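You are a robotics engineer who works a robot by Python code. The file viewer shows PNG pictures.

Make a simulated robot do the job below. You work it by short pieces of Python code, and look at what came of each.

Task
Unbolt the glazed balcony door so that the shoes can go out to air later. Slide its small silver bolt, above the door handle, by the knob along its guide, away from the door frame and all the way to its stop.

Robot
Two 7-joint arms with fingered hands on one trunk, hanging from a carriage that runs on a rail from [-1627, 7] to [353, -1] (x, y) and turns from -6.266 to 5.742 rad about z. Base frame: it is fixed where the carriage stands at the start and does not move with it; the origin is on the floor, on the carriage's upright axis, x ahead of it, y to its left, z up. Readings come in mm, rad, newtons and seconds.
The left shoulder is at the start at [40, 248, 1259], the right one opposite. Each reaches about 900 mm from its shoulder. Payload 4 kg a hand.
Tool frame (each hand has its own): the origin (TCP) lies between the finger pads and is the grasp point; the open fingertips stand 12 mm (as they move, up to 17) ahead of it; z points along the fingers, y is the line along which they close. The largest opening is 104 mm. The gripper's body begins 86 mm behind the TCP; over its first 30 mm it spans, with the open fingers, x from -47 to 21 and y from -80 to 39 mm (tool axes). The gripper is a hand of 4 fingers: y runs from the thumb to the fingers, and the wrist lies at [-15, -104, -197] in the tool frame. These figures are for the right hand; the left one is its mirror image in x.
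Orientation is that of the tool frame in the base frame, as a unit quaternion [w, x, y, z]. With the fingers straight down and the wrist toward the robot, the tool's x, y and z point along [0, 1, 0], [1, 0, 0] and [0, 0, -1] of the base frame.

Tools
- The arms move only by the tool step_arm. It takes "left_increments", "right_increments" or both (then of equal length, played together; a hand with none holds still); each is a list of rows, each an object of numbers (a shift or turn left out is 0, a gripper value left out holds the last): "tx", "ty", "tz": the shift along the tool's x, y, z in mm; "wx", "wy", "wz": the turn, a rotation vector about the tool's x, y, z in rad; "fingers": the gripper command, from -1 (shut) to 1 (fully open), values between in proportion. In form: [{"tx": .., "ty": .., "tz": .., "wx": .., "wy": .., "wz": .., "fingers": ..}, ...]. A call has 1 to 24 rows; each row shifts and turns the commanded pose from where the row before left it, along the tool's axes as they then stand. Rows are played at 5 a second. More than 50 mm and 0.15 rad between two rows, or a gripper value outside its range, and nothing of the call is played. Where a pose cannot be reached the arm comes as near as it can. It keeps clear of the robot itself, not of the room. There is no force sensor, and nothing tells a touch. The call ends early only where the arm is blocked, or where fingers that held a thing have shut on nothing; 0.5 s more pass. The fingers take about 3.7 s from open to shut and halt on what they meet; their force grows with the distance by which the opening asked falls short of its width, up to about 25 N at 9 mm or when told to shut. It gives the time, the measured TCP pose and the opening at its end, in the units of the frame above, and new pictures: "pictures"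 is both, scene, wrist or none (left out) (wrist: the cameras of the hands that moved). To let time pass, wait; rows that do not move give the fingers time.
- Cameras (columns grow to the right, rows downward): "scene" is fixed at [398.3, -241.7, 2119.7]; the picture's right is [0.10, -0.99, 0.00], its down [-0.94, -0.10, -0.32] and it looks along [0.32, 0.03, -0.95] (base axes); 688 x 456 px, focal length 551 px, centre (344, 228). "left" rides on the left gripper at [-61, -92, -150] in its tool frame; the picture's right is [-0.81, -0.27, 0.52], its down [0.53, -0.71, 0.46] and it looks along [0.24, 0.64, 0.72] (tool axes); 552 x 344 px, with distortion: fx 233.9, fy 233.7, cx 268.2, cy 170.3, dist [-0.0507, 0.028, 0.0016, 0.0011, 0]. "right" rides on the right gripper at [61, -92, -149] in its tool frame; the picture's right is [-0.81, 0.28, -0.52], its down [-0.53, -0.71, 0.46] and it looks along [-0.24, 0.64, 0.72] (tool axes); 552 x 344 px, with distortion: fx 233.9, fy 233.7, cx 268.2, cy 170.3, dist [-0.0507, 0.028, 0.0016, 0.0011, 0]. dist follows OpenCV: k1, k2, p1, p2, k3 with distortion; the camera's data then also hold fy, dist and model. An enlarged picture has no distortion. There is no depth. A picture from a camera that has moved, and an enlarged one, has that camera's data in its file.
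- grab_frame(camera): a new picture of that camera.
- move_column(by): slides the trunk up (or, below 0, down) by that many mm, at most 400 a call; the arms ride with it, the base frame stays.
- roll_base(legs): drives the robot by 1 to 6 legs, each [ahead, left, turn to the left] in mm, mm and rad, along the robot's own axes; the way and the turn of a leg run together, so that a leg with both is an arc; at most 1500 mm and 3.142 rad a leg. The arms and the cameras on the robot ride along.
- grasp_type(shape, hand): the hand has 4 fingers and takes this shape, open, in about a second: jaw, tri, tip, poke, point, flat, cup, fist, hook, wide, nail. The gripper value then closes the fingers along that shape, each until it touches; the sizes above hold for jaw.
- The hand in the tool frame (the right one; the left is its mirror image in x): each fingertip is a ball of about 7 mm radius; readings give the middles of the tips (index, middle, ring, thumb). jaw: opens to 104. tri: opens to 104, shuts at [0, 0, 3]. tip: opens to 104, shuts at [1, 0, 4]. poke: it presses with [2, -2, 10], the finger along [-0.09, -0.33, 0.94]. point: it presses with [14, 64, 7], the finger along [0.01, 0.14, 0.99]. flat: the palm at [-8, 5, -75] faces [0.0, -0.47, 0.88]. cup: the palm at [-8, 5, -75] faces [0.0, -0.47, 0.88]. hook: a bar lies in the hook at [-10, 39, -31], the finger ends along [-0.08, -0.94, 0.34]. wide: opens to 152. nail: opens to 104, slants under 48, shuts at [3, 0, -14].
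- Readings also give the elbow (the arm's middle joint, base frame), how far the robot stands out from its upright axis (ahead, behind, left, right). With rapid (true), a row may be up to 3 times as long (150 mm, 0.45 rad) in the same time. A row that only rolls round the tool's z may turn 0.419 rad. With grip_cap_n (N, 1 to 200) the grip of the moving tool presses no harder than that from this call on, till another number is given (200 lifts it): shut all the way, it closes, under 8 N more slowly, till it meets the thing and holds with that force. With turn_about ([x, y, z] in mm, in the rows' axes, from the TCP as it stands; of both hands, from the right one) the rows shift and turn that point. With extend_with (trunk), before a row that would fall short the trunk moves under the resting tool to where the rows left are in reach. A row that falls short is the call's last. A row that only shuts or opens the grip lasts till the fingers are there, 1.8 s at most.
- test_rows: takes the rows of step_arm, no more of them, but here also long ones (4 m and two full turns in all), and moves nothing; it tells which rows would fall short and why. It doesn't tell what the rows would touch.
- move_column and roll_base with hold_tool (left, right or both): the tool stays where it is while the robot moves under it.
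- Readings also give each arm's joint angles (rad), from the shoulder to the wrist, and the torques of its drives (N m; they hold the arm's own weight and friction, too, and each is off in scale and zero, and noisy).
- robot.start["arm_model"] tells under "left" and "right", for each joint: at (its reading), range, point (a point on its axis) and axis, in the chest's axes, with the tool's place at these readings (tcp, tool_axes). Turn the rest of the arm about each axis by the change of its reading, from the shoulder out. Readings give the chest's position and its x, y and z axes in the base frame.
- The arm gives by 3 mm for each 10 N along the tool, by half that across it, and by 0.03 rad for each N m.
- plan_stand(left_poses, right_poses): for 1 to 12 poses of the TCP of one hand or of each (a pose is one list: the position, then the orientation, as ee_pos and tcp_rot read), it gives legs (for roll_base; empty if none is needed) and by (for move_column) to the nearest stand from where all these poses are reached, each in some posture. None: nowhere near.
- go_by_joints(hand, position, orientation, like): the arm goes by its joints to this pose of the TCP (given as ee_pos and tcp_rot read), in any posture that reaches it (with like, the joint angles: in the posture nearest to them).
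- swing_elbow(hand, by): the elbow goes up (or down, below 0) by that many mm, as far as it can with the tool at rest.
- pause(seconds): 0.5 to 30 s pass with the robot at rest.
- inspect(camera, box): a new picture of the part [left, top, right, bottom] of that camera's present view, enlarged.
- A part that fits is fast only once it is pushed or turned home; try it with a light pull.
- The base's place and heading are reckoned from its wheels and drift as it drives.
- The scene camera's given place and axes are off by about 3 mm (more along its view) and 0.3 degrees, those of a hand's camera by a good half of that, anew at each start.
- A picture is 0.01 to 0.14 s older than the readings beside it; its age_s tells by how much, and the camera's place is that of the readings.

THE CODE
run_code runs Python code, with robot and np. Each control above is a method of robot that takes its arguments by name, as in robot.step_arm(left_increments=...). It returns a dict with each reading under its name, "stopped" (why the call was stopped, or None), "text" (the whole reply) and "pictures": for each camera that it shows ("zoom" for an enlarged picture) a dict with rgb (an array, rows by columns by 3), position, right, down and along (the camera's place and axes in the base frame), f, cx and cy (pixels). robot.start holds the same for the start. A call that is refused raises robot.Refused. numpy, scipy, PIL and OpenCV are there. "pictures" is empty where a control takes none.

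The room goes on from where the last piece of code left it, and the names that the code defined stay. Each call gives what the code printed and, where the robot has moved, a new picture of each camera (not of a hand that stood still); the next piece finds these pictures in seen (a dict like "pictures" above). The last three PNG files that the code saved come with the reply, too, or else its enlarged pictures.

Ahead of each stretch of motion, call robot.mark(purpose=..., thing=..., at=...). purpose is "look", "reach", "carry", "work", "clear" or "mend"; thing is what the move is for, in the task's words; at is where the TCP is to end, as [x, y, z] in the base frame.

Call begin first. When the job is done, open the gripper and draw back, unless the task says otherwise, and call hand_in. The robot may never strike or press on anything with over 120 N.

Request:
begin()

```text
The code runs in /workdir/runs/start0.
time: 0.0
left_ee_pos: [625.6, 9.7, 1411.8]
left_tcp_rot: [0.0, 0.707, 0.707, -0.001]
left_width: 103.2
left_shape: jaw
left_fingertips: [[-5.8, 58.0, 3.4], [11.4, 59.0, 4.4], [27.9, 60.2, -0.1], [0.2, -58.9, 1.9]]
left_joint angles: [1.88, -0.007, -0.867, 0.908, 0.845, -1.854, 0.682]
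left_joint torques: [22.01, 1.2, 5.55, 2.03, -0.49, 0.94, 0.18]
left_elbow: [342.7, 221.9, 1377.0]
right_ee_pos: [423.3, -396.7, 1457.7]
right_tcp_rot: [0.0, 0.707, 0.707, 0.0]
right_width: 104.0
right_shape: jaw
right_fingertips: [[6.0, 57.9, 3.4], [-10.7, 59.3, 4.0], [-27.5, 58.8, 0.1], [0.2, -58.4, 2.5]]
right_joint angles: [0.138, 2.19, 0.527, 1.62, -1.042, 1.484, -2.803]
right_joint torques: [5.78, 11.35, 5.91, -3.26, -0.19, -0.7, 0.01]
right_elbow: [36.5, -506.1, 1463.4]
trunk travel left (down, up): [-381.0, 382.0]
robot x, y, heading: [1.0, 1.9, 0.0]
stands out: [701.0, 94.0, 317.0, 582.0]
chest position: [0.2, -0.3, 1260.0]
chest axes: [[1.0, 0.0, 0.0], [0.0, 1.0, 0.0], [0.0, 0.0, 1.0]]
at 0 s; pictures: scene, right, left
```

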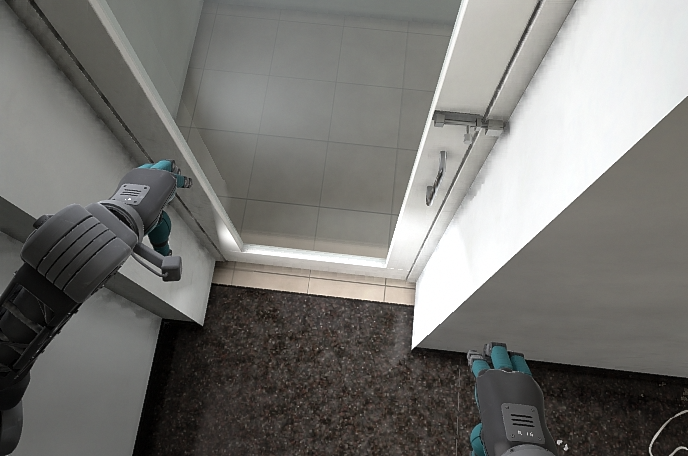

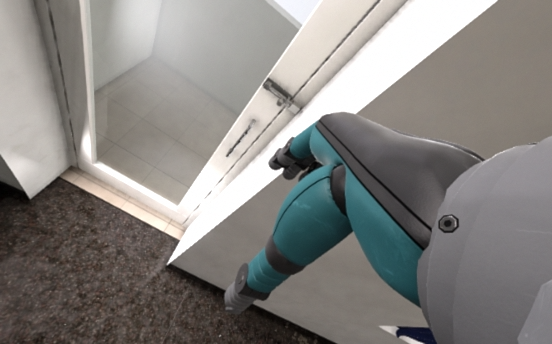

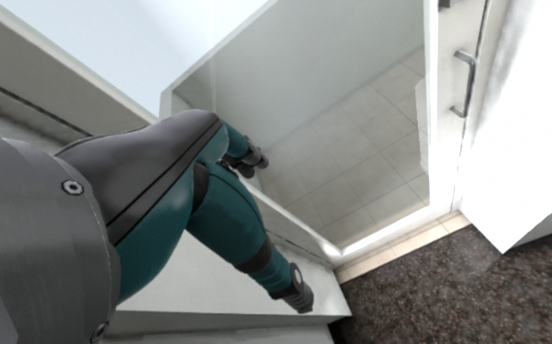

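```python
import numpy as np, json
from PIL import Image
print(robot.start.keys())
for k,p in robot.start['pictures'].items():
    print(k,{a:(b if a!='rgb' else b.shape) for a,b in p.items()})
print(json.dumps(robot.start['arm_model'],default=str))
z1=robot.inspect(camera='scene',box=[410,90,525,166])
z2=robot.inspect(camera='right',box=[235,65,327,123])
z3=robot.inspect(camera='left',box=[400,0,552,130])
for z in (z1,z2,z3):
    print(z['text'])
    p=z['pictures']['zoom'];print({a:(b if a!='rgb' else b.shape) for a,b in p.items()})
```

```text
dict_keys(['stopped', 'text', 'time', 'left_ee_pos', 'left_tcp_rot', 'left_width', 'left_shape', 'left_fingertips', 'left_joint angles', 'left_joint torques', 'left_elbow', 'right_ee_pos', 'right_tcp_rot', 'right_width', 'right_shape', 'right_fingertips', 'right_joint angles', 'right_joint torques', 'right_elbow', 'trunk travel left (down, up)', 'robot x, y, heading', 'stands out', 'chest position', 'chest axes', 'pictures', 'arm_model'])
scene {'position': array([ 398.3, -241.7, 2119.7]), 'right': array([ 0.1033, -0.9947,  0.    ]), 'down': array([-0.9424, -0.0979, -0.32  ]), 'along': array([ 0.3183,  0.0331, -0.9474]), 'f': 550.7, 'cx': 344.0, 'cy': 228.0, 'age_s': 0.113, 'rgb': (456, 688, 3)}
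right {'position': array([ 331.8, -335.5, 1607.1]), 'right': array([ 0.2751, -0.8095,  0.5186]), 'down': array([-0.713 , -0.5338, -0.4548]), 'along': array([ 0.645 , -0.2446, -0.724 ]), 'f': 233.9, 'cx': 268.2, 'cy': 170.3, 'fy': 233.7, 'dist': array([-0.0507,  0.028 ,  0.0016,  0.0011,  0.    ]), 'model': 'radial', 'age_s': 0.126, 'rgb': (344, 552, 3)}
left {'position': array([ 532.9,  -52. , 1560.1]), 'right': array([-0.2751, -0.8111, -0.5162]), 'down': array([-0.7148,  0.5315, -0.4545]), 'along': array([ 0.643 ,  0.2438, -0.7259]), 'f': 233.9, 'cx': 268.2, 'cy': 170.3, 'fy': 233.7, 'dist': array([-0.0507,  0.028 ,  0.0016,  0.0011,  0.    ]), 'model': 'radial', 'age_s': 0.095, 'rgb': (344, 552, 3)}
{"left": {"at": [1.87955, -0.00628, -0.86813, 0.9074, 0.84561, -1.85319, 0.68225], "range": [[-1.15192, 2.96706], [-0.40143, 2.56563], [-2.56563, 2.56563], [0.03491, 2.51327], [-2.86234, 2.86234], [-2.00713, 2.00713], [-3.00197, 3.00197]], "point": [[40.0, 176.5, 0.0], [40.0, 248.3, 0.0], [132.7, 247.7, 29.6], [342.9, 222.8, 117.5], [418.0, 169.0, 188.7], [520.4, 24.4, 349.2], [553.5, 24.4, 305.2]], "axis": [[0.0, -1.0, 0.0], [-0.3039, 0.0, 0.9527], [-0.9527, 0.0062, -0.3039], [0.2281, -0.6463, -0.7282], [-0.4283, 0.6051, -0.6711], [-0.5031, -0.7766, -0.3792], [-0.6015, -0.0003, 0.7988]], "slides": [false, false, false, false, false, false, false], "tcp": [624.8, 9.4, 151.9], "tool_axes": [[-0.0008, 1.0, -0.0002], [1.0, 0.0008, -0.0003], [-0.0003, -0.0002, -1.0]]}, "right": {"at": [0.13736, 2.18952, 0.52779, 1.61897, -1.04126, 1.48405, -2.8037], "range": [[-1.15192, 2.96706], [-0.40143, 2.56563], [-2.56563, 2.56563], [0.03491, 2.51327], [-2.86234, 2.86234], [-2.00713, 2.00713], [-3.00197, 3.00197]], "point": [[40.0, -176.5, 0.0], [40.0, -248.3, 0.0], [32.3, -327.6, 55.9], [38.8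, -503.6, 202.6], [127.9, -491.0, 276.8], [319.7, -411.9, 395.5], [352.8, -411.9, 351.6]], "axis": [[0.0, -1.0, 0.0], [-0.9906, 0.0, -0.1368], [-0.0794, -0.8146, 0.5745], [-0.5952, 0.5011, 0.6282], [0.8026, 0.3309, 0.4964], [-0.2654, 0.9432, -0.1997], [0.6018, 0.0002, -0.7986]], "slides": [false, false, false, false, false, false, false], "tcp": [424.1, -396.8, 198.2], "tool_axes": [[-0.0007, 1.0, -0.0003], [1.0, 0.0007, 0.0], [0.0, -0.0003, -1.0]]}}
5.98 times; it has an f, cx and cy of its own
{'position': array([ 398.3, -241.7, 2119.7]), 'right': array([ 0.1033, -0.9947,  0.    ]), 'down': array([-0.9424, -0.0979, -0.32  ]), 'along': array([ 0.3183,  0.0331, -0.9474]), 'f': 3294.5, 'cx': -394.9, 'cy': 826.3, 'age_s': 0.113, 'rgb': (456, 688, 3)}
5.84 times; it has an f, cx and cy of its own
{'position': array([ 331.8, -335.5, 1607.1]), 'right': array([ 0.2751, -0.8095,  0.5186]), 'down': array([-0.713 , -0.5338, -0.4548]), 'along': array([ 0.645 , -0.2446, -0.724 ]), 'f': 1365.6, 'cx': 200.7, 'cy': 623.8, 'age_s': 0.126, 'rgb': (347, 552, 3)}
2.59 times; it has an f, cx and cy of its own
{'position': array([ 532.9,  -52. , 1560.1]), 'right': array([-0.2751, -0.8111, -0.5162]), 'down': array([-0.7148,  0.5315, -0.4545]), 'along': array([ 0.643 ,  0.2438, -0.7259]), 'f': 605.3, 'cx': -192.3, 'cy': 452.7, 'age_s': 0.095, 'rgb': (347, 552, 3)}
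at 0 s; pictures: 002_zoom.png, 003_zoom.png, 004_zoom.png
```

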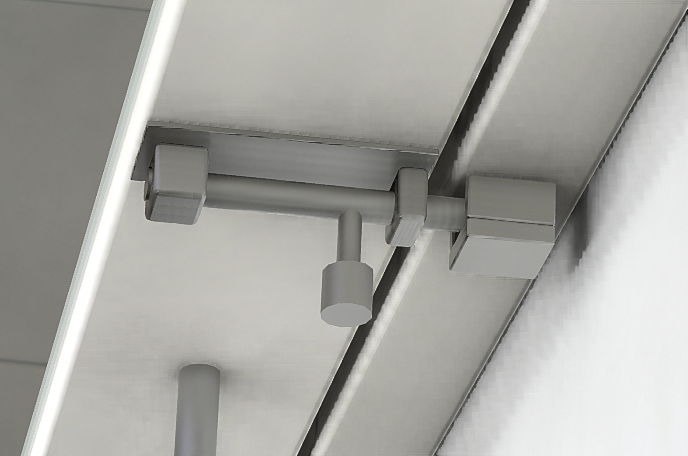

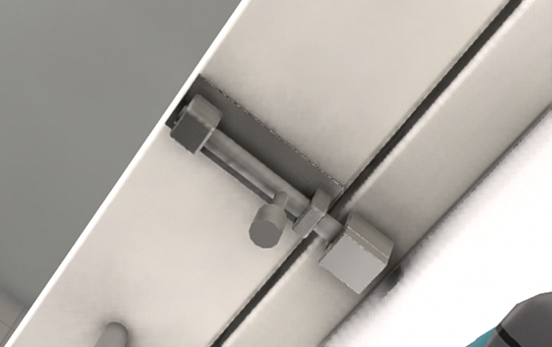

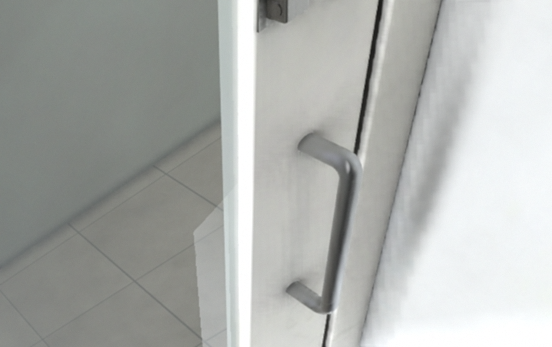

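```python
Z1=z1['pictures']['zoom'];Z2=z2['pictures']['zoom'];Z3=z3['pictures']['zoom']
S0=robot.start['pictures']['scene'];R0=robot.start['pictures']['right'];L0=robot.start['pictures']['left']
import cv2
np.set_printoptions(precision=3,suppress=True)
def ray(p,u,v):
    if 'dist' in p:
        K=np.array([[p['f'],0,p['cx']],[0,p['fy'],p['cy']],[0,0,1.]])
        x,y=cv2.undistortPoints(np.array([[[u,v]]],float),K,np.array(p['dist']))[0,0]
    else:
        x=(u-p['cx'])/p['f'];y=(v-p['cy'])/p['f']
    d=p['along']+x*p['right']+y*p['down']
    return np.array(p['position'],float),d/np.linalg.norm(d)
def tri(*obs):
    A=np.zeros((3,3));b=np.zeros(3);rs=[ray(*o) for o in obs]
    for o,d in rs:
        M=np.eye(3)-np.outer(d,d);A+=M;b+=M@o
    X=np.linalg.solve(A,b)
    return X,[round(float(np.linalg.norm(np.cross(X-o,d))),2) for o,d in rs]
def proj(p,X):
    v=np.array(X)-p['position'];z=v@p['along'];x=v@p['right']/z;y=v@p['down']/z
    if 'dist' in p:
        k1,k2,p1,p2,k3=p['dist'];r=x*x+y*y;f=1+k1*r+k2*r*r
        x,y=x*f+2*p1*x*y+p2*(r+2*x*x),y*f+p1*(r+2*y*y)+2*p2*x*y
    return np.array([p['cx']+p['f']*x,p['cy']+p.get('fy',p['f'])*y])
def onplane(p,u,v,P,n):
    o,d=ray(p,u,v);return o+d*((np.array(P)-o)@n)/(d@n)
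for nm,a,b in [('knob end',(346,314),(264,234)),('plate TL',(147,123),(199,74)),('plate TR',(439,151),(344,187)),('keeper front TL',(468,236),(343,227)),('keeper front TR',(554,243),(386,263)),('keeper front BR',(535,279),(360,295)),('keeper front BL',(450,271),(319,263)),('L guide front BR',(195,224),(193,153)),('handle top root',(199,372),(114,331))]:
    print(nm,*tri((Z1,*a),(Z2,*b)))
for nm,a in [('floor door L',(216,261)),('floor door R',(415,283)),('wall corner R',(412,348)),('wall R far',(687,378)),('wall corner L',(203,325)),('thresh L',(212,283)),('thresh R',(414,305))]:
    print(nm,onplane(S0,*a,[0,0,0],np.array([0,0,1.])))
Image.fromarray(Z1['rgb']).resize((1376,912),Image.LANCZOS).save('a.png')
Image.fromarray(Z2['rgb']).resize((1380,867),Image.LANCZOS).save('b.png')
Image.fromarray(S0['rgb']).resize((1376,912),Image.LANCZOS).save('c.png')
```

```text
knob end [ 871.725 -414.335 1249.295] [2.53, 2.53]
plate TL [ 920.782 -351.029 1264.241] [2.65, 2.65]
plate TR [ 919.241 -436.556 1265.406] [2.39, 2.39]
keeper front TL [ 892.295 -444.742 1264.695] [1.39, 1.39]
keeper front TR [ 893.738 -471.063 1262.573] [2.16, 2.16]
keeper front BR [ 894.234 -472.226 1239.705] [2.75, 2.75]
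keeper front BL [ 894.19  -446.768 1240.073] [2.69, 2.69]
L guide front BR [ 901.62  -369.369 1241.373] [2.05, 2.05]
handle top root [ 921.206 -392.651 1108.604] [2.37, 2.37]
floor door L [919.834 325.044   0.   ]
floor door R [ 912.334 -468.788    0.   ]
wall corner R [ 660.264 -473.144    0.   ]
wall R far [  656.354 -1497.89      0.   ]
wall corner L [664.08  329.606   0.   ]
thresh L [829.918 324.818   0.   ]
thresh R [ 824.876 -470.359    0.   ]
at 0 s; pictures: a.png, b.png, c.png
```

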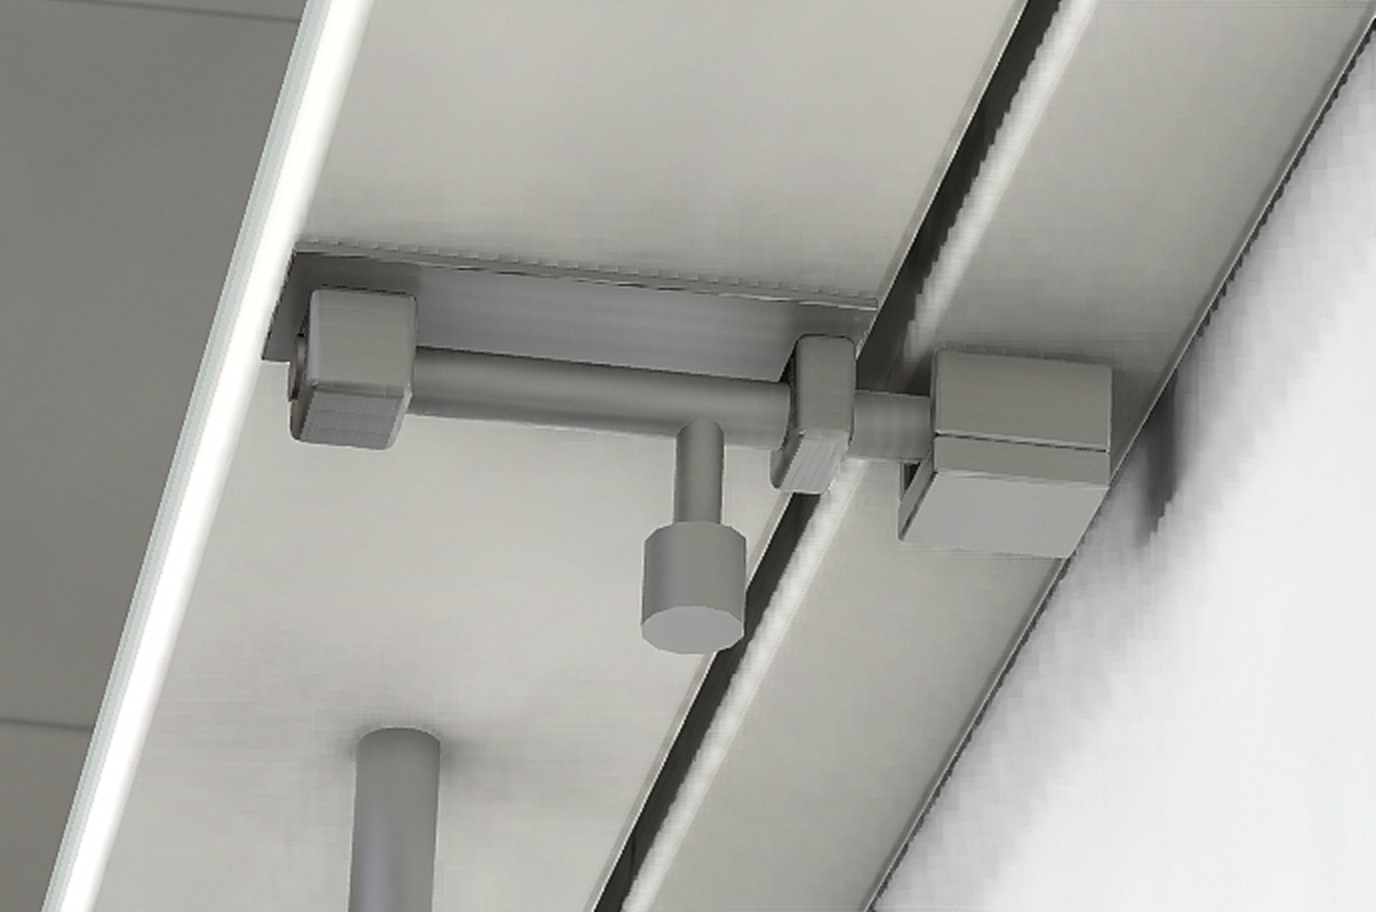

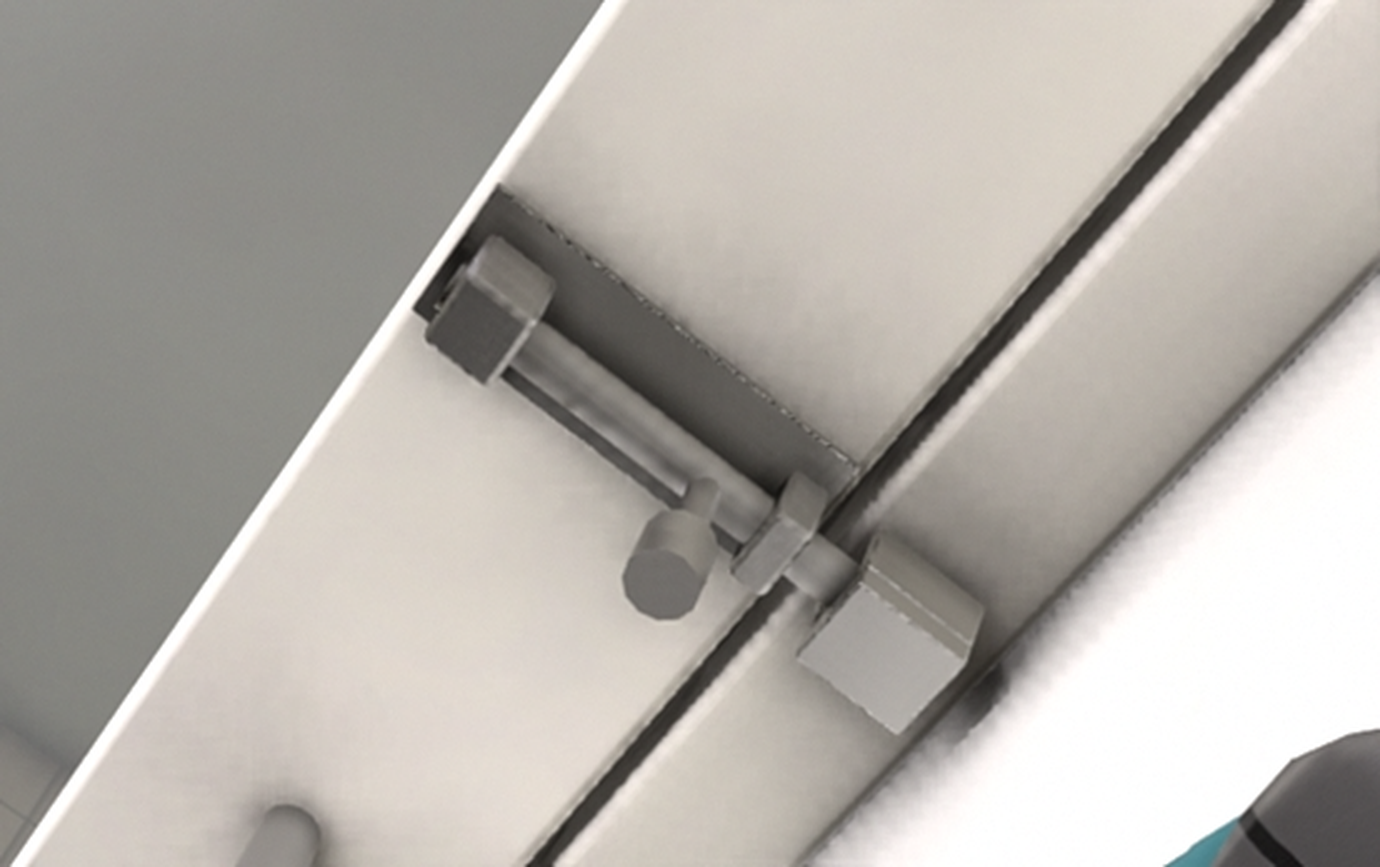

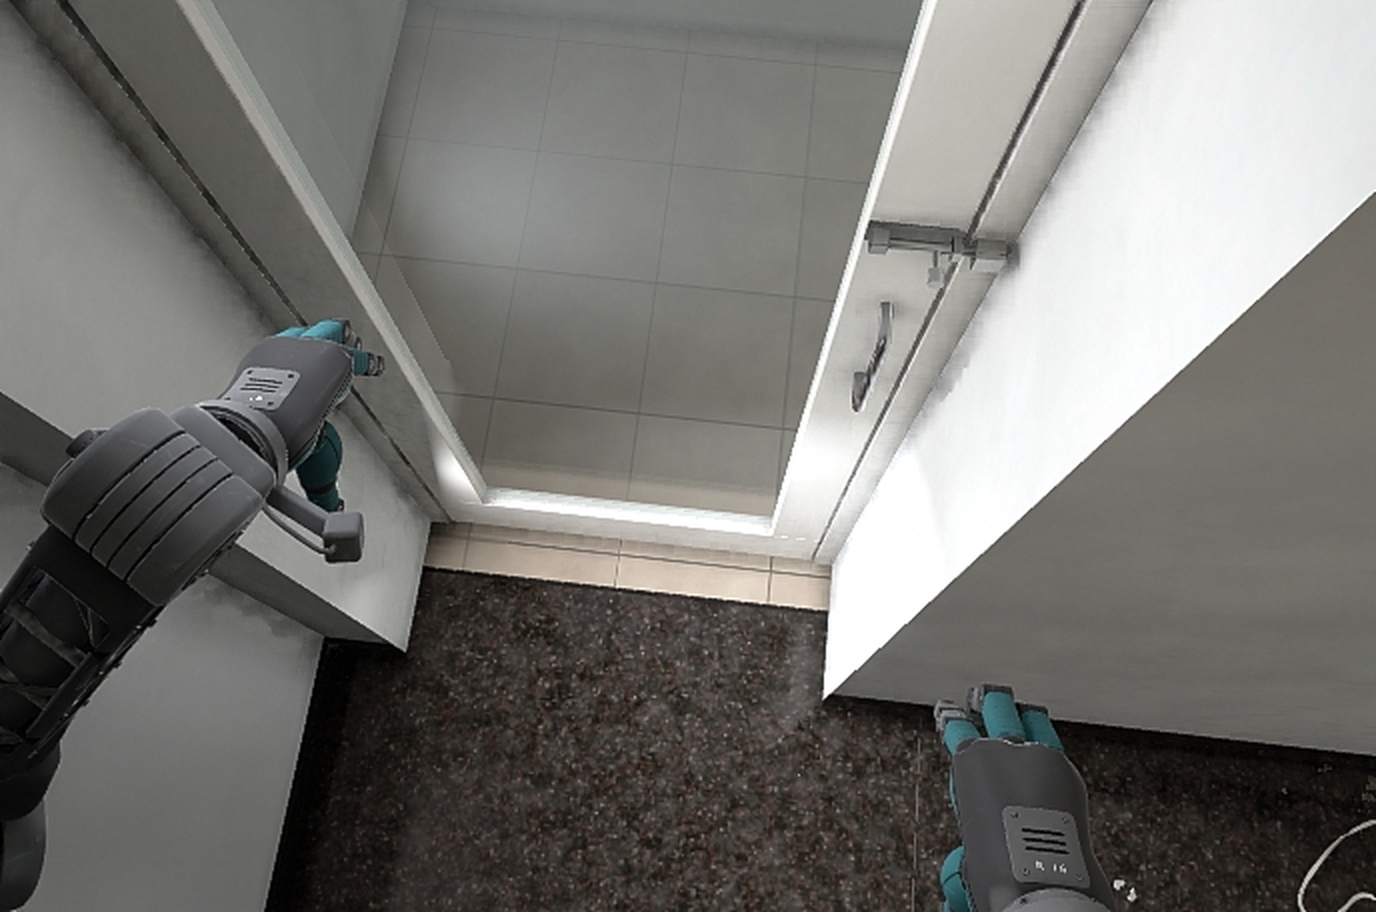

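```python
from scipy.spatial.transform import Rotation as Rot, Slerp
from scipy.optimize import least_squares
AM=robot.start['arm_model']['right']
def fk(q,chest=np.array([0,0,1260.])):
    R=np.eye(3);t=np.zeros(3);pts=[]
    for i in range(7):
        p=np.array(AM['point'][i]);a=np.array(AM['axis'][i]);a=a/np.linalg.norm(a)
        pts.append(R@p+t+chest)
        Ri=Rot.from_rotvec(a*(q[i]-AM['at'][i])).as_matrix()
        t=R@(p-Ri@p)+t;R=R@Ri
    return R@np.array(AM['tcp'])+t+chest,R@np.array(AM['tool_axes']).T,np.array(pts)
def q2R(q): return Rot.from_quat([q[1],q[2],q[3],q[0]]).as_matrix()
def R2q(R):
    q=Rot.from_matrix(R).as_quat();return [float(q[3]),float(q[0]),float(q[1]),float(q[2])]
def toolR(yaw,pitch=0):
    a=np.radians(yaw);R=np.array([[np.sin(a),np.cos(a),0],[0,0,1],[np.cos(a),-np.sin(a),0]]).T
    return R@Rot.from_rotvec([np.radians(pitch),0,0]).as_matrix()
rng=np.array(AM['range'])
def ik(P,R,chest,q0,w=1.0,elz=None):
    def f(q):
        p,r,pts=fk(q,chest)
        e=[p-P,300*Rot.from_matrix(r@R.T).as_rotvec(),w*(q-q0)]
        if elz is not None:e.append([0.2*(pts[3][2]-elz)])
        return np.concatenate(e)
    s=least_squares(f,np.clip(q0,rng[:,0]+.01,rng[:,1]-.01),bounds=(rng[:,0],rng[:,1]))
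    return s.x,np.linalg.norm(s.fun[:6])
K=np.array([878,-414,1250.]);Rg=toolR(20)
qs=np.array(robot.start['right_joint angles'])
rs=np.random.RandomState(0)
for elz in (1020,1060,1120,1200,1300):
    sols=[]
    for k in range(12):
        q,e=ik(K,Rg,np.array([120,0,1260.]),rs.uniform(rng[:,0],rng[:,1]),0.01,elz)
        if e<1 and not any(np.abs(q-s).max()<.1 for s in sols):
            sols.append(q);print(elz,q,fk(q,np.array([120,0,1260.]))[2][3])
print(robot.plan_stand(right_poses=[list(K)+R2q(Rg),list(K+[0,40,0])+R2q(Rg),list(K-100*Rg[:,2])+R2q(Rg)])['text'])
a=robot.inspect(camera='right',box=[240,125,340,190]);b=robot.inspect(camera='right',box=[195,255,295,320]);c=robot.inspect(camera='scene',box=[440,330,555,406])
```

```text
1020 [ 0.655 -0.059  0.373  1.429 -0.506  0.203  0.235] [ 380.373 -240.421 1020.   ]
1020 [ 0.591  0.306 -0.027  1.429 -1.968 -0.343  2.093] [ 358.028 -345.317 1020.   ]
1020 [ 0.591  0.306 -0.026  1.429  1.174  0.343 -1.049] [ 358.016 -345.341 1020.   ]
1020 [ 0.655 -0.059  0.373  1.429  2.636 -0.204 -2.908] [ 380.376 -240.461 1020.001]
1060 [ 0.657  0.597 -0.38   1.429  1.612  0.615 -1.154] [ 350.499 -421.326 1060.   ]
1060 [ 0.657  0.597 -0.381  1.429 -1.53  -0.615  1.987] [ 350.507 -421.317 1060.   ]
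1060 [ 0.813 -0.313  0.727  1.429 -1.357  0.432  0.765] [ 404.488 -167.98  1060.   ]
1120 [ 0.853  0.82  -0.801  1.429 -1.269 -0.86   2.05 ] [ 353.045 -470.474 1120.   ]
1120 [ 0.853  0.82  -0.8    1.429  1.873  0.859 -1.092] [ 353.036 -470.482 1120.   ]
1200 [ 1.268  0.949 -1.441  1.429  2.132  1.105 -0.956] [ 365.334 -494.197 1200.   ]
1300 [ 1.828  0.841 -2.283  1.429 -0.668 -1.357  2.424] [ 391.231 -474.482 1300.   ]
1300 [ 1.828  0.841 -2.282  1.429  2.474  1.356 -0.718] [ 391.222 -474.491 1300.   ]
1300 [-1.152  2.432  0.556  1.432 -0.491 -1.445  2.561] [ 405.243 -447.261 1340.604]
legs: [[150.0, -0.6, 0.0]]
by: 0.0
at 0 s; pictures: scene, 006_zoom.png, 007_zoom.png, 008_zoom.png
```

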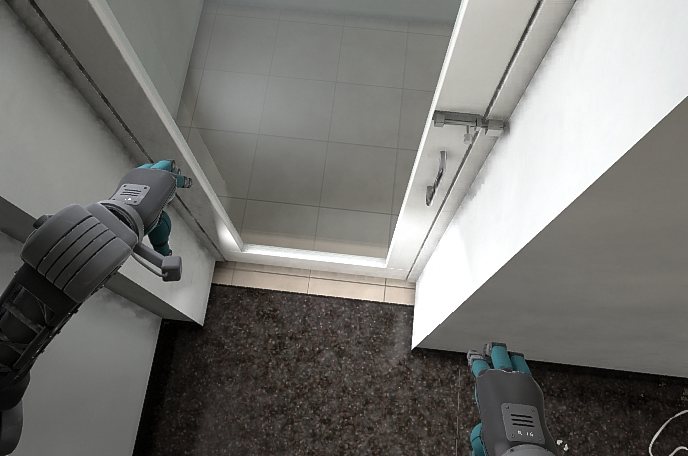

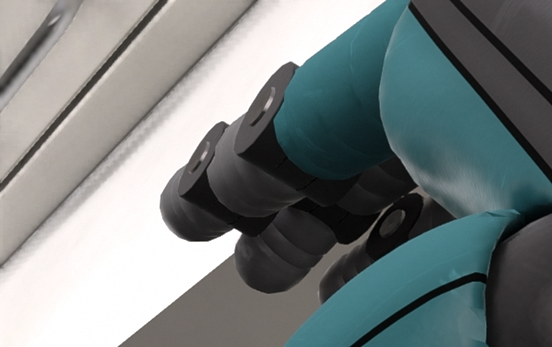

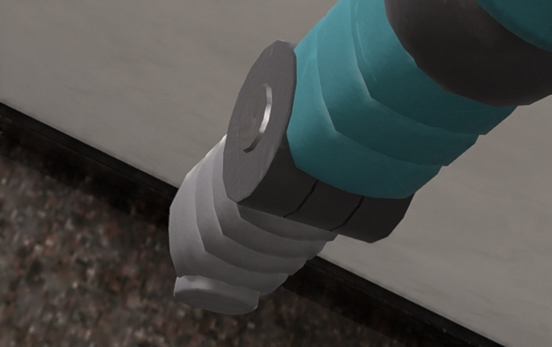

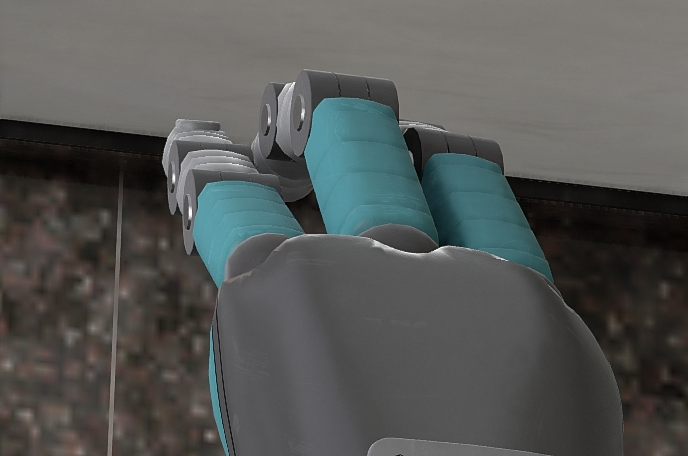

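```python
def rows_to(P0,R0_,P1,R1,n=None,step=40,astep=0.13,fingers=None):
    P0=np.array(P0,float);P1=np.array(P1,float)
    ang=np.linalg.norm(Rot.from_matrix(R0_.T@R1).as_rotvec())
    if n is None:n=int(max(1,np.ceil(np.linalg.norm(P1-P0)/step),np.ceil(ang/astep)))
    sl=Slerp([0,1],Rot.from_matrix([R0_,R1]));rows=[];Pp=P0;Rp=R0_
    for i in range(1,n+1):
        P=P0+(P1-P0)*i/n;R=sl(i/n).as_matrix()
        t=Rp.T@(P-Pp);w=Rot.from_matrix(Rp.T@R).as_rotvec()
        r=dict(zip(['tx','ty','tz','wx','wy','wz'],map(float,np.r_[t,w])))
        if fingers is not None:r['fingers']=float(fingers)
        rows.append(r);Pp=P;Rp=R
    return rows
Ps=np.array(robot.start['right_ee_pos']);Rs=q2R(robot.start['right_tcp_rot'])
Ppre=K-90*Rg[:,2]-[140,0,0]
print(Ppre)
rows=rows_to(Ps,Rs,Ppre,Rg,astep=0.11)
print(len(rows));print(robot.test_rows(right_increments=rows)['text'])
# own follow
q=qs.copy();sl=Slerp([0,1],Rot.from_matrix([Rs,Rg]))
for s in np.linspace(0,1,41)[1:]:
    q,e=ik(Ps+(Ppre-Ps)*s,sl(s).as_matrix(),np.array([0,0,1260.]),q,1.0)
    if round(s*40)%4==0:print(round(s,2),q,round(e,1),fk(q)[2][3].round())
qt,e=ik(Ppre,Rg,np.array([0,0,1260.]),np.array([0.657,0.597,-0.38,1.429,1.612,0.615,-1.154]),0.01,1030)
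print('joint path',qt,e)
for s in np.linspace(0,1,11):
    p,r,pts=fk(qs+(qt-qs)*s);print(round(s,1),p.round(),r[:,2],pts[3].round(),pts[5].round())
```

```text
[ 653.428 -383.218 1250.   ]
15
right hand would fall short: row 10, 11, 12, 13, 14, 15 (row 10: joint 5 at its end (1 is at the shoulder); short by 14.0 mm and 0.07 rad; another posture of the arm reaches the last pose; with extend_with the robot looks for a place from which the rows are in reach)
right fingertips at the last pose, as now bent (base frame): [[659.0, -379.0, 1308.0], [654.0, -395.0, 1309.0], [645.0, -410.0, 1309.0], [656.0, -384.0, 1191.0]]
0.1 [ 0.204  2.105  0.475  1.78  -1.207  1.326 -2.696] 0.0 [  31. -520. 1439.]
0.2 [ 0.261  2.021  0.406  1.928 -1.417  1.187 -2.566] 0.0 [  28. -535. 1414.]
0.3 [ 0.303  1.934  0.324  2.061 -1.683  1.077 -2.406] 0.0 [  31. -548. 1388.]
0.4 [ 0.31   1.837  0.247  2.172 -2.009  1.009 -2.223] 0.0 [  40. -559. 1357.]
0.5 [ 0.248  1.741  0.201  2.25  -2.38   0.978 -2.031] 0.0 [  54. -567. 1327.]
0.6 [ 0.07   1.719  0.215  2.285 -2.784  0.956 -1.766] 0.0 [  66. -568. 1316.]
0.7 [-1.152  1.639  1.441  2.241 -2.862  0.973 -1.849] 42.5 [  90. -570. 1278.]
0.8 [-1.152  1.678  1.433  2.18  -2.862  0.943 -1.844] 97.1 [ 101. -568. 1283.]
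0.9 [-1.152  1.72   1.423  2.114 -2.862  0.912 -1.838] 151.4 [ 113. -565. 1288.]
1.0 [-1.152  1.769  1.41   2.042 -2.862  0.885 -1.829] 205.7 [ 128. -560. 1294.]
joint path [ 0.336  0.696 -0.259  1.893  1.843  0.718 -1.44 ] 6.430619822193898e-07
0.0 [ 424. -397. 1458.] [-0.    -0.001 -1.   ] [  39. -504. 1463.] [ 320. -412. 1655.]
0.1 [ 418. -357. 1431.] [-0.104  0.455 -0.884] [  42. -532. 1421.] [ 335. -466. 1608.]
0.2 [ 407. -324. 1435.] [-0.233  0.8   -0.553] [  48. -553. 1376.] [ 351. -507. 1551.]
0.3 [ 399. -314. 1462.] [-0.343  0.936 -0.078] [  56. -567. 1328.] [ 368. -534. 1490.]
0.4 [ 401. -333. 1493.] [-0.39   0.82   0.419] [  66. -573. 1280.] [ 387. -546. 1426.]
0.5 [ 417. -376. 1511.] [-0.335  0.486  0.807] [  78. -571. 1231.] [ 405. -542. 1362.]
0.6 [ 450. -429. 1503.] [-0.163  0.041  0.986] [  92. -561. 1184.] [ 422. -524. 1302.]
0.7 [ 498. -471. 1463.] [ 0.111 -0.37   0.922] [ 106. -543. 1139.] [ 438. -491. 1248.]
0.8 [ 555. -484. 1397.] [ 0.436 -0.61   0.661] [ 122. -519. 1097.] [ 451. -446. 1203.]
0.9 [ 611. -456. 1320.] [ 0.738 -0.599  0.31 ] [ 137. -487. 1061.] [ 459. -392. 1168.]
1.0 [ 653. -383. 1250.] [ 0.94  -0.342 -0.   ] [ 152. -450. 1030.] [ 463. -330. 1146.]
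at 0 s; pictures: scene
```

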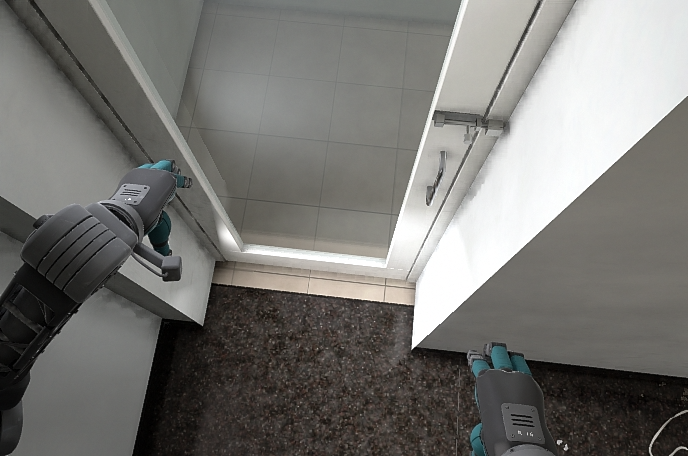

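```python
def toolR2(yaw,roll,pitch=0):
    return toolR(yaw,pitch)@Rot.from_rotvec([0,0,np.radians(roll)]).as_matrix()
for yaw,roll,pitch in [(10,90,0),(5,90,10),(10,90,15),(10,90,25),(15,60,10),(15,45,15)]:
    R=toolR2(yaw,roll,pitch)
    Kb=K-[140,0,0];Pp=Kb-80*R[:,2]
    rows=rows_to(Ps,Rs,Pp,R,astep=0.13)+rows_to(Pp,R,Kb,R)+rows_to(Kb,R,Kb+[0,40,0],R)
    print(yaw,roll,pitch,len(rows),R[:,2]);print(robot.test_rows(right_increments=rows)['text'])
    q=qs.copy();sl=Slerp([0,1],Rot.from_matrix([Rs,R]))
    for s in np.linspace(0,1,21)[1:]:
        q,e=ik(Ps+(Pp-Ps)*s,sl(s).as_matrix(),np.array([0,0,1260.]),q,1.0)
    print(q,round(e,1),fk(q)[2][3].round())
    for P in (Kb,Kb+[0,40,0]):
        q,e=ik(P,R,np.array([0,0,1260.]),q,1.0);print(q,round(e,1),fk(q)[2][3].round(),fk(q)[2][5].round())
```

```text
10 90 0 21 [ 0.985 -0.174  0.   ]
every row is in reach
right fingertips at the last pose, as now bent (base frame): [[732.0, -431.0, 1256.0], [733.0, -432.0, 1239.0], [729.0, -432.0, 1222.0], [751.0, -316.0, 1250.0]]
[-0.905  2.331  0.667  1.899 -2.782  1.615  0.479] 0.0 [ 242. -470. 1388.]
[-1.034  2.465  0.715  1.564 -2.746  1.434  0.456] 0.0 [ 280. -436. 1376.] [ 562. -277. 1235.]
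[-1.054  2.536  0.751  1.567 -2.704  1.501  0.46 ] 0.0 [ 293. -416. 1378.] [ 562. -237. 1235.]
5 90 10 19 [ 0.981 -0.086 -0.174]
every row is in reach
right fingertips at the last pose, as now bent (base frame): [[738.0, -432.0, 1255.0], [736.0, -433.0, 1238.0], [729.0, -432.0, 1222.0], [746.0, -315.0, 1249.0]]
[-0.729  2.282  0.593  1.935 -2.638  1.422  0.286] 0.0 [ 209. -483. 1411.]
[-0.912  2.437  0.649  1.611 -2.606  1.27   0.294] 0.0 [ 260. -444. 1399.] [ 551. -293. 1269.]
[-0.933  2.507  0.686  1.62  -2.564  1.337  0.31 ] 0.0 [ 273. -425. 1403.] [ 551. -253. 1269.]
10 90 15 19 [ 0.951 -0.168 -0.259]
every row is in reach
right fingertips at the last pose, as now bent (base frame): [[733.0, -432.0, 1255.0], [729.0, -433.0, 1238.0], [721.0, -431.0, 1223.0], [751.0, -316.0, 1249.0]]
[-0.698  2.401  0.584  1.871 -2.429  1.456  0.245] 0.0 [ 221. -455. 1436.]
[-0.888  2.523  0.621  1.551 -2.42   1.303  0.224] 0.0 [ 269. -422. 1414.] [ 565. -277. 1286.]
[-0.934  2.566  0.705  1.554 -2.41   1.387  0.22 ] 0.0 [ 281. -408. 1410.] [ 565. -237. 1286.]
10 90 25 20 [ 0.893 -0.157 -0.423]
every row is in reach
right fingertips at the last pose, as now bent (base frame): [[734.0, -432.0, 1254.0], [728.0, -432.0, 1238.0], [717.0, -430.0, 1225.0], [751.0, -316.0, 1249.0]]
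[-0.586  2.505  0.504  1.787 -2.153  1.333  0.065] 0.0 [ 212. -429. 1470.]
[-0.834  2.566  0.591  1.495 -2.198  1.243  0.02 ] 0.0 [ 266. -411. 1430.] [ 574. -279. 1320.]
[-0.916  2.566  0.749  1.499 -2.244  1.365 -0.001] 0.0 [ 279. -407. 1415.] [ 574. -239. 1320.]
15 60 10 18 [ 0.951 -0.255 -0.174]
every row is in reach
right fingertips at the last pose, as now bent (base frame): [[735.0, -422.0, 1283.0], [731.0, -431.0, 1269.0], [723.0, -437.0, 1255.0], [749.0, -324.0, 1221.0]]
[-0.844  2.41   0.569  1.893 -2.849  1.668  0.019] 0.0 [ 246. -453. 1409.]
[-1.002  2.518  0.606  1.564 -2.838  1.49   0.033] 0.0 [ 284. -424. 1386.] [ 561. -281. 1220.]
[-1.042  2.566  0.68   1.568 -2.818  1.562  0.002] 0.0 [ 296. -409. 1382.] [ 561. -241. 1220.]
15 45 15 17 [ 0.933 -0.25  -0.259]
right hand would fall short: row 17 (row 17: joint 2, 5 at its end (1 is at the shoulder); short by 11.0 mm and 0.017 rad; another posture of the arm reaches the last pose; with extend_with the robot looks for a place from which the rows are in reach)
right fingertips at the last pose, as now bent (base frame): [[744.0, -413.0, 1293.0], [738.0, -425.0, 1282.0], [729.0, -435.0, 1271.0], [741.0, -331.0, 1209.0]]
[-0.701  2.494  0.376  1.93  -2.86   1.55  -0.11 ] 0.0 [ 233. -435. 1445.]
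[-0.899  2.566  0.439  1.612 -2.862  1.399 -0.102] 2.4 [ 276. -414. 1412.] [ 549. -297. 1221.]
[-0.954  2.566  0.569  1.628 -2.862  1.477 -0.185] 4.9 [ 284. -411. 1401.] [ 548. -258. 1224.]
at 0 s; pictures: scene
```

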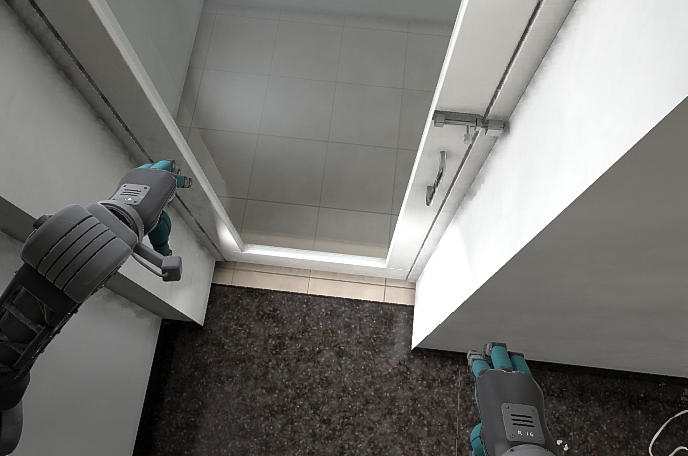

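```python
Rg=toolR2(9,90,6)
Ppre=K-75*Rg[:,2]+[0,8,0]
robot.mark(purpose='reach',thing='knob of the silver bolt',at=[float(v) for v in K])
r=robot.roll_base(legs=[[120,0,0]])
print(r['text'])
Pc=np.array(r['right_ee_pos']);Rc=q2R(r['right_tcp_rot'])
def path_rows(P0,R0_,poses,fingers=None):
    rows=[];Pp=np.array(P0,float);Rp=R0_
    for i,(P,R) in enumerate(poses):
        t=Rp.T@(P-Pp);w=Rot.from_matrix(Rp.T@R).as_rotvec()
        rr=dict(zip(['tx','ty','tz','wx','wy','wz'],map(float,np.r_[t,w])))
        if fingers is not None:rr['fingers']=float(fingers)
        rows.append(rr);Pp=P;Rp=R
    return rows
sl=Slerp([0,1],Rot.from_matrix([Rc,Rg]));n=18
poses=[]
for i in range(1,n+1):
    s=i/n;poses.append((Pc+(Ppre-Pc)*s+np.array([0,30,0])*np.sin(np.pi*s),sl(s).as_matrix()))
rows=path_rows(Pc,Rc,poses,fingers=-0.35)
box=np.array([[x,y,z] for x in(-47,24) for y in(-68,74) for z in(-90,11)])
for P,R in poses:
    B=P+box@R.T;print(P.round(),'max x',B[:,0].max().round(),'min y',B[:,1].min().round())
print(rows[0]);print(robot.test_rows(right_increments=rows+rows_to(Ppre,Rg,K,Rg)+rows_to(K,Rg,K+[0,45,0],Rg))['text'])
```

```text
time: 1.6
left_ee_pos: [744.2, 8.3, 1411.5]
left_tcp_rot: [0.0, 0.707, 0.707, -0.001]
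left_width: 103.6
left_shape: jaw
left_fingertips: [[-5.8, 58.0, 3.4], [11.4, 59.0, 4.4], [27.9, 60.2, -0.1], [0.2, -58.9, 1.9]]
left_joint angles: [1.88, -0.007, -0.867, 0.908, 0.845, -1.854, 0.682]
left_joint torques: [20.97, 1.69, 5.8, 2.5, -0.44, 0.9, 0.15]
left_elbow: [462.5, 225.0, 1375.9]
right_ee_pos: [544.3, -397.0, 1456.7]
right_tcp_rot: [0.0, 0.707, 0.707, 0.0]
right_width: 104.0
right_shape: jaw
right_fingertips: [[6.0, 57.9, 3.4], [-10.7, 59.3, 4.0], [-27.5, 58.8, 0.1], [0.2, -58.4, 2.5]]
right_joint angles: [0.138, 2.19, 0.527, 1.62, -1.042, 1.484, -2.803]
right_joint torques: [6.06, 10.58, 5.6, -3.23, -0.25, -0.64, -0.01]
right_elbow: [159.8, -505.7, 1460.0]
trunk travel left (down, up): [-381.0, 382.0]
robot x, y, heading: [117.6, -0.6, 0.001]
stands out: [701.0, 94.0, 317.0, 582.0]
chest position: [118.3, -1.4, 1258.6]
chest axes: [[1.0, 0.0001, -0.0002], [-0.0001, 1.0, 0.0001], [0.0002, -0.0001, 1.0]]
[ 559. -392. 1446.] max x 635.0 min y -449.0
[ 573. -386. 1435.] max x 651.0 min y -454.0
[ 588. -382. 1424.] max x 666.0 min y -458.0
[ 602. -377. 1413.] max x 680.0 min y -462.0
[ 617. -373. 1401.] max x 693.0 min y -464.0
[ 631. -370. 1390.] max x 705.0 min y -467.0
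[ 645. -368. 1379.] max x 716.0 min y -469.0
[ 660. -366. 1368.] max x 727.0 min y -470.0
[ 674. -366. 1357.] max x 737.0 min y -471.0
[ 689. -366. 1346.] max x 746.0 min y -471.0
[ 703. -367. 1335.] max x 755.0 min y -471.0
[ 718. -369. 1324.] max x 763.0 min y -471.0
[ 732. -372. 1313.] max x 771.0 min y -469.0
[ 747. -376. 1302.] max x 778.0 min y -467.0
[ 761. -380. 1291.] max x 785.0 min y -465.0
[ 775. -384. 1280.] max x 792.0 min y -464.0
[ 790. -389. 1269.] max x 810.0 min y -466.0
[ 804. -394. 1258.] max x 828.0 min y -470.0
{'tx': 5.357684916144252, 'ty': 14.446065220048016, 'tz': 11.047798069718057, 'wx': -0.06888394642761803, 'wy': 0.05883244818232871, 'wz': 0.07650337297333606, 'fingers': -0.35}
every row is in reach
right fingertips at the last pose, as now bent (base frame): [[872.0, -427.0, 1257.0], [871.0, -428.0, 1240.0], [865.0, -427.0, 1223.0], [888.0, -312.0, 1251.0]]
at 2 s; pictures: scene, right, left
```

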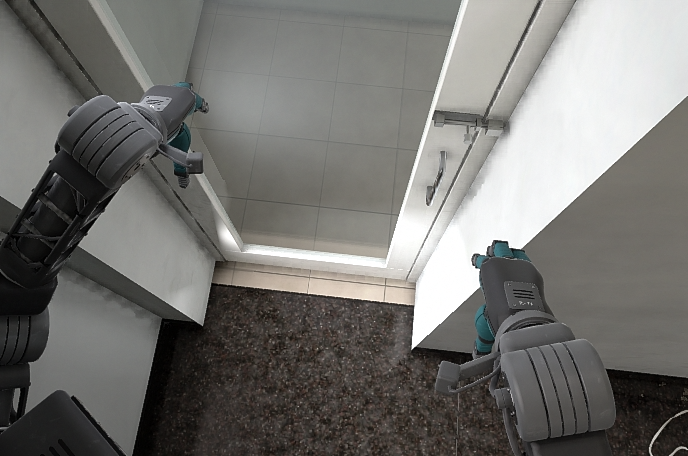

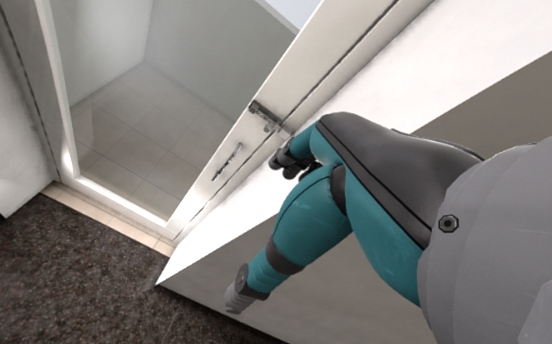

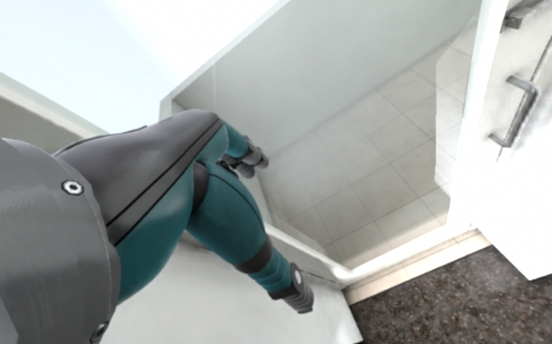

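```python
R1=seen['right'];L1=seen['left'];S1=seen['scene']
Z4=robot.inspect(camera='right',box=[225,90,317,148])['pictures']['zoom']
Z5=robot.inspect(camera='left',box=[460,0,552,58])['pictures']['zoom']
Image.fromarray(Z4['rgb']).resize((1104,694),Image.LANCZOS).save('a.png')
Image.fromarray(Z5['rgb']).resize((1104,694),Image.LANCZOS).save('b.png')
print(proj(Z4,[871.7,-414.3,1249.3])*2,proj(Z5,[871.7,-414.3,1249.3])*2)
```

```text
[485.265 475.428] [1594.763    1.274]
at 2 s; pictures: a.png, b.png
```

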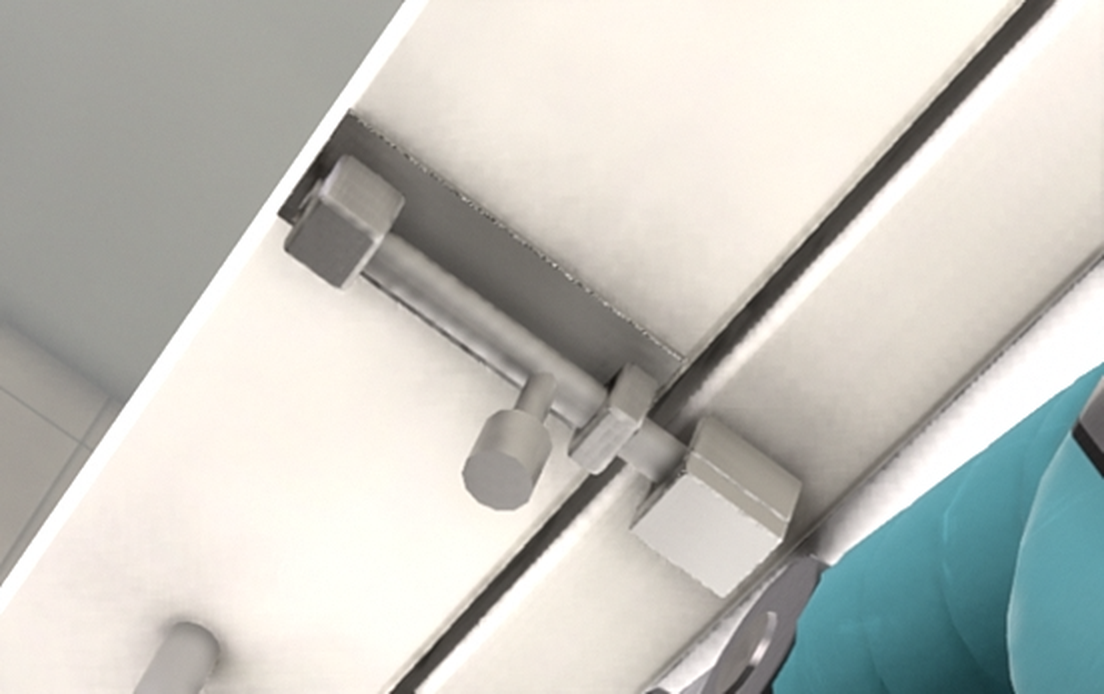

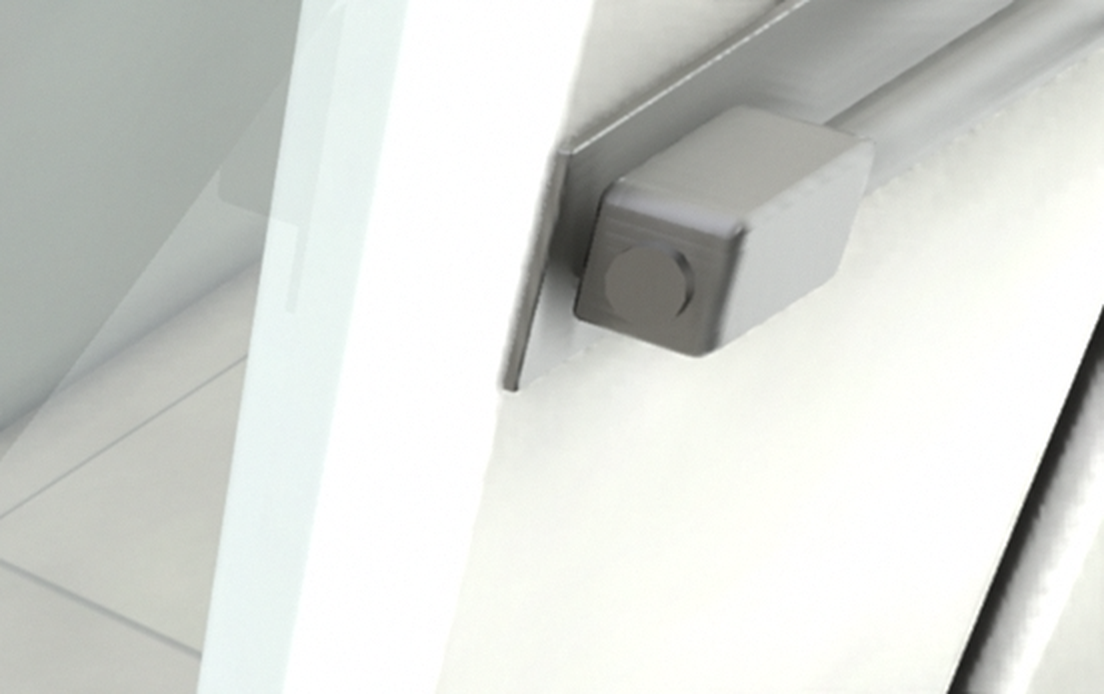

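```python
print('plate TL',tri((Z1,147,125),(Z2,199,74),(Z4,175,55),(Z5,285,76)))
print('knob end',tri((Z1,346,314.5),(Z2,264,234),(Z4,248.5,239.5)))
Ppre=K-70*Rg[:,2]+[0,8,0]
poses=[]
for i in range(1,n+1):
    s=i/n;poses.append((Pc+(Ppre-Pc)*s+np.array([0,50,0])*np.sin(np.pi*s),sl(s).as_matrix()))
rows=path_rows(Pc,Rc,poses,fingers=-0.35)
t=robot.test_rows(right_increments=rows)['text'];print(t)
if t.startswith('every'):
    r=robot.step_arm(right_increments=rows);print(r['text']);print(Ppre,R2q(Rg))
```

```text
plate TL (array([ 919.616, -351.97 , 1265.166]), [3.66, 1.65, 2.09, 0.34])
knob end (array([ 871.306, -414.978, 1250.005]), [3.3, 1.78, 1.57])
every row is in reach
right fingertips at the last pose, as now bent (base frame): [[803.0, -453.0, 1264.0], [802.0, -454.0, 1247.0], [796.0, -453.0, 1231.0], [819.0, -337.0, 1258.0]]
time: 5.8
left_ee_pos: [744.4, 8.7, 1410.3]
left_tcp_rot: [0.0, 0.707, 0.707, -0.001]
left_width: 103.6
left_shape: jaw
left_fingertips: [[-5.8, 58.0, 3.4], [11.4, 59.0, 4.4], [27.9, 60.2, -0.1], [0.2, -58.9, 1.9]]
left_joint angles: [1.88, -0.007, -0.867, 0.908, 0.845, -1.854, 0.682]
left_joint torques: [21.16, 1.8, 5.76, 2.25, -0.46, 0.93, 0.19]
left_elbow: [465.3, 222.9, 1376.0]
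right_ee_pos: [807.2, -394.4, 1258.4]
right_tcp_rot: [0.053, 0.741, -0.059, 0.667]
right_width: 32.5
right_shape: jaw
right_fingertips: [[5.5, 24.1, 4.4], [-10.9, 23.6, 3.5], [-26.6, 25.6, 0.5], [0.3, -24.8, 3.0]]
right_joint angles: [-0.827, 2.447, 0.6, 1.798, -2.595, 1.473, 0.421]
right_joint torques: [15.62, 4.31, 6.32, -2.79, -0.92, 0.46, -0.04]
right_elbow: [368.2, -442.4, 1416.8]
right joints allow a turn about the tool's z of: [2.967, -0.524]
trunk travel left (down, up): [-381.0, 382.0]
robot x, y, heading: [118.1, -0.6, 0.001]
stands out: [707.0, 94.0, 317.0, 526.0]
chest position: [118.8, -0.7, 1259.4]
chest axes: [[1.0, 0.0, 0.0001], [0.0, 1.0, 0.0001], [-0.0001, -0.0001, 1.0]]
[ 809.241 -395.11  1257.317] [0.052499382298740654, 0.7408539579924945, -0.058306471001783405, 0.6670679000105041]
at 6 s; pictures: scene, right
```

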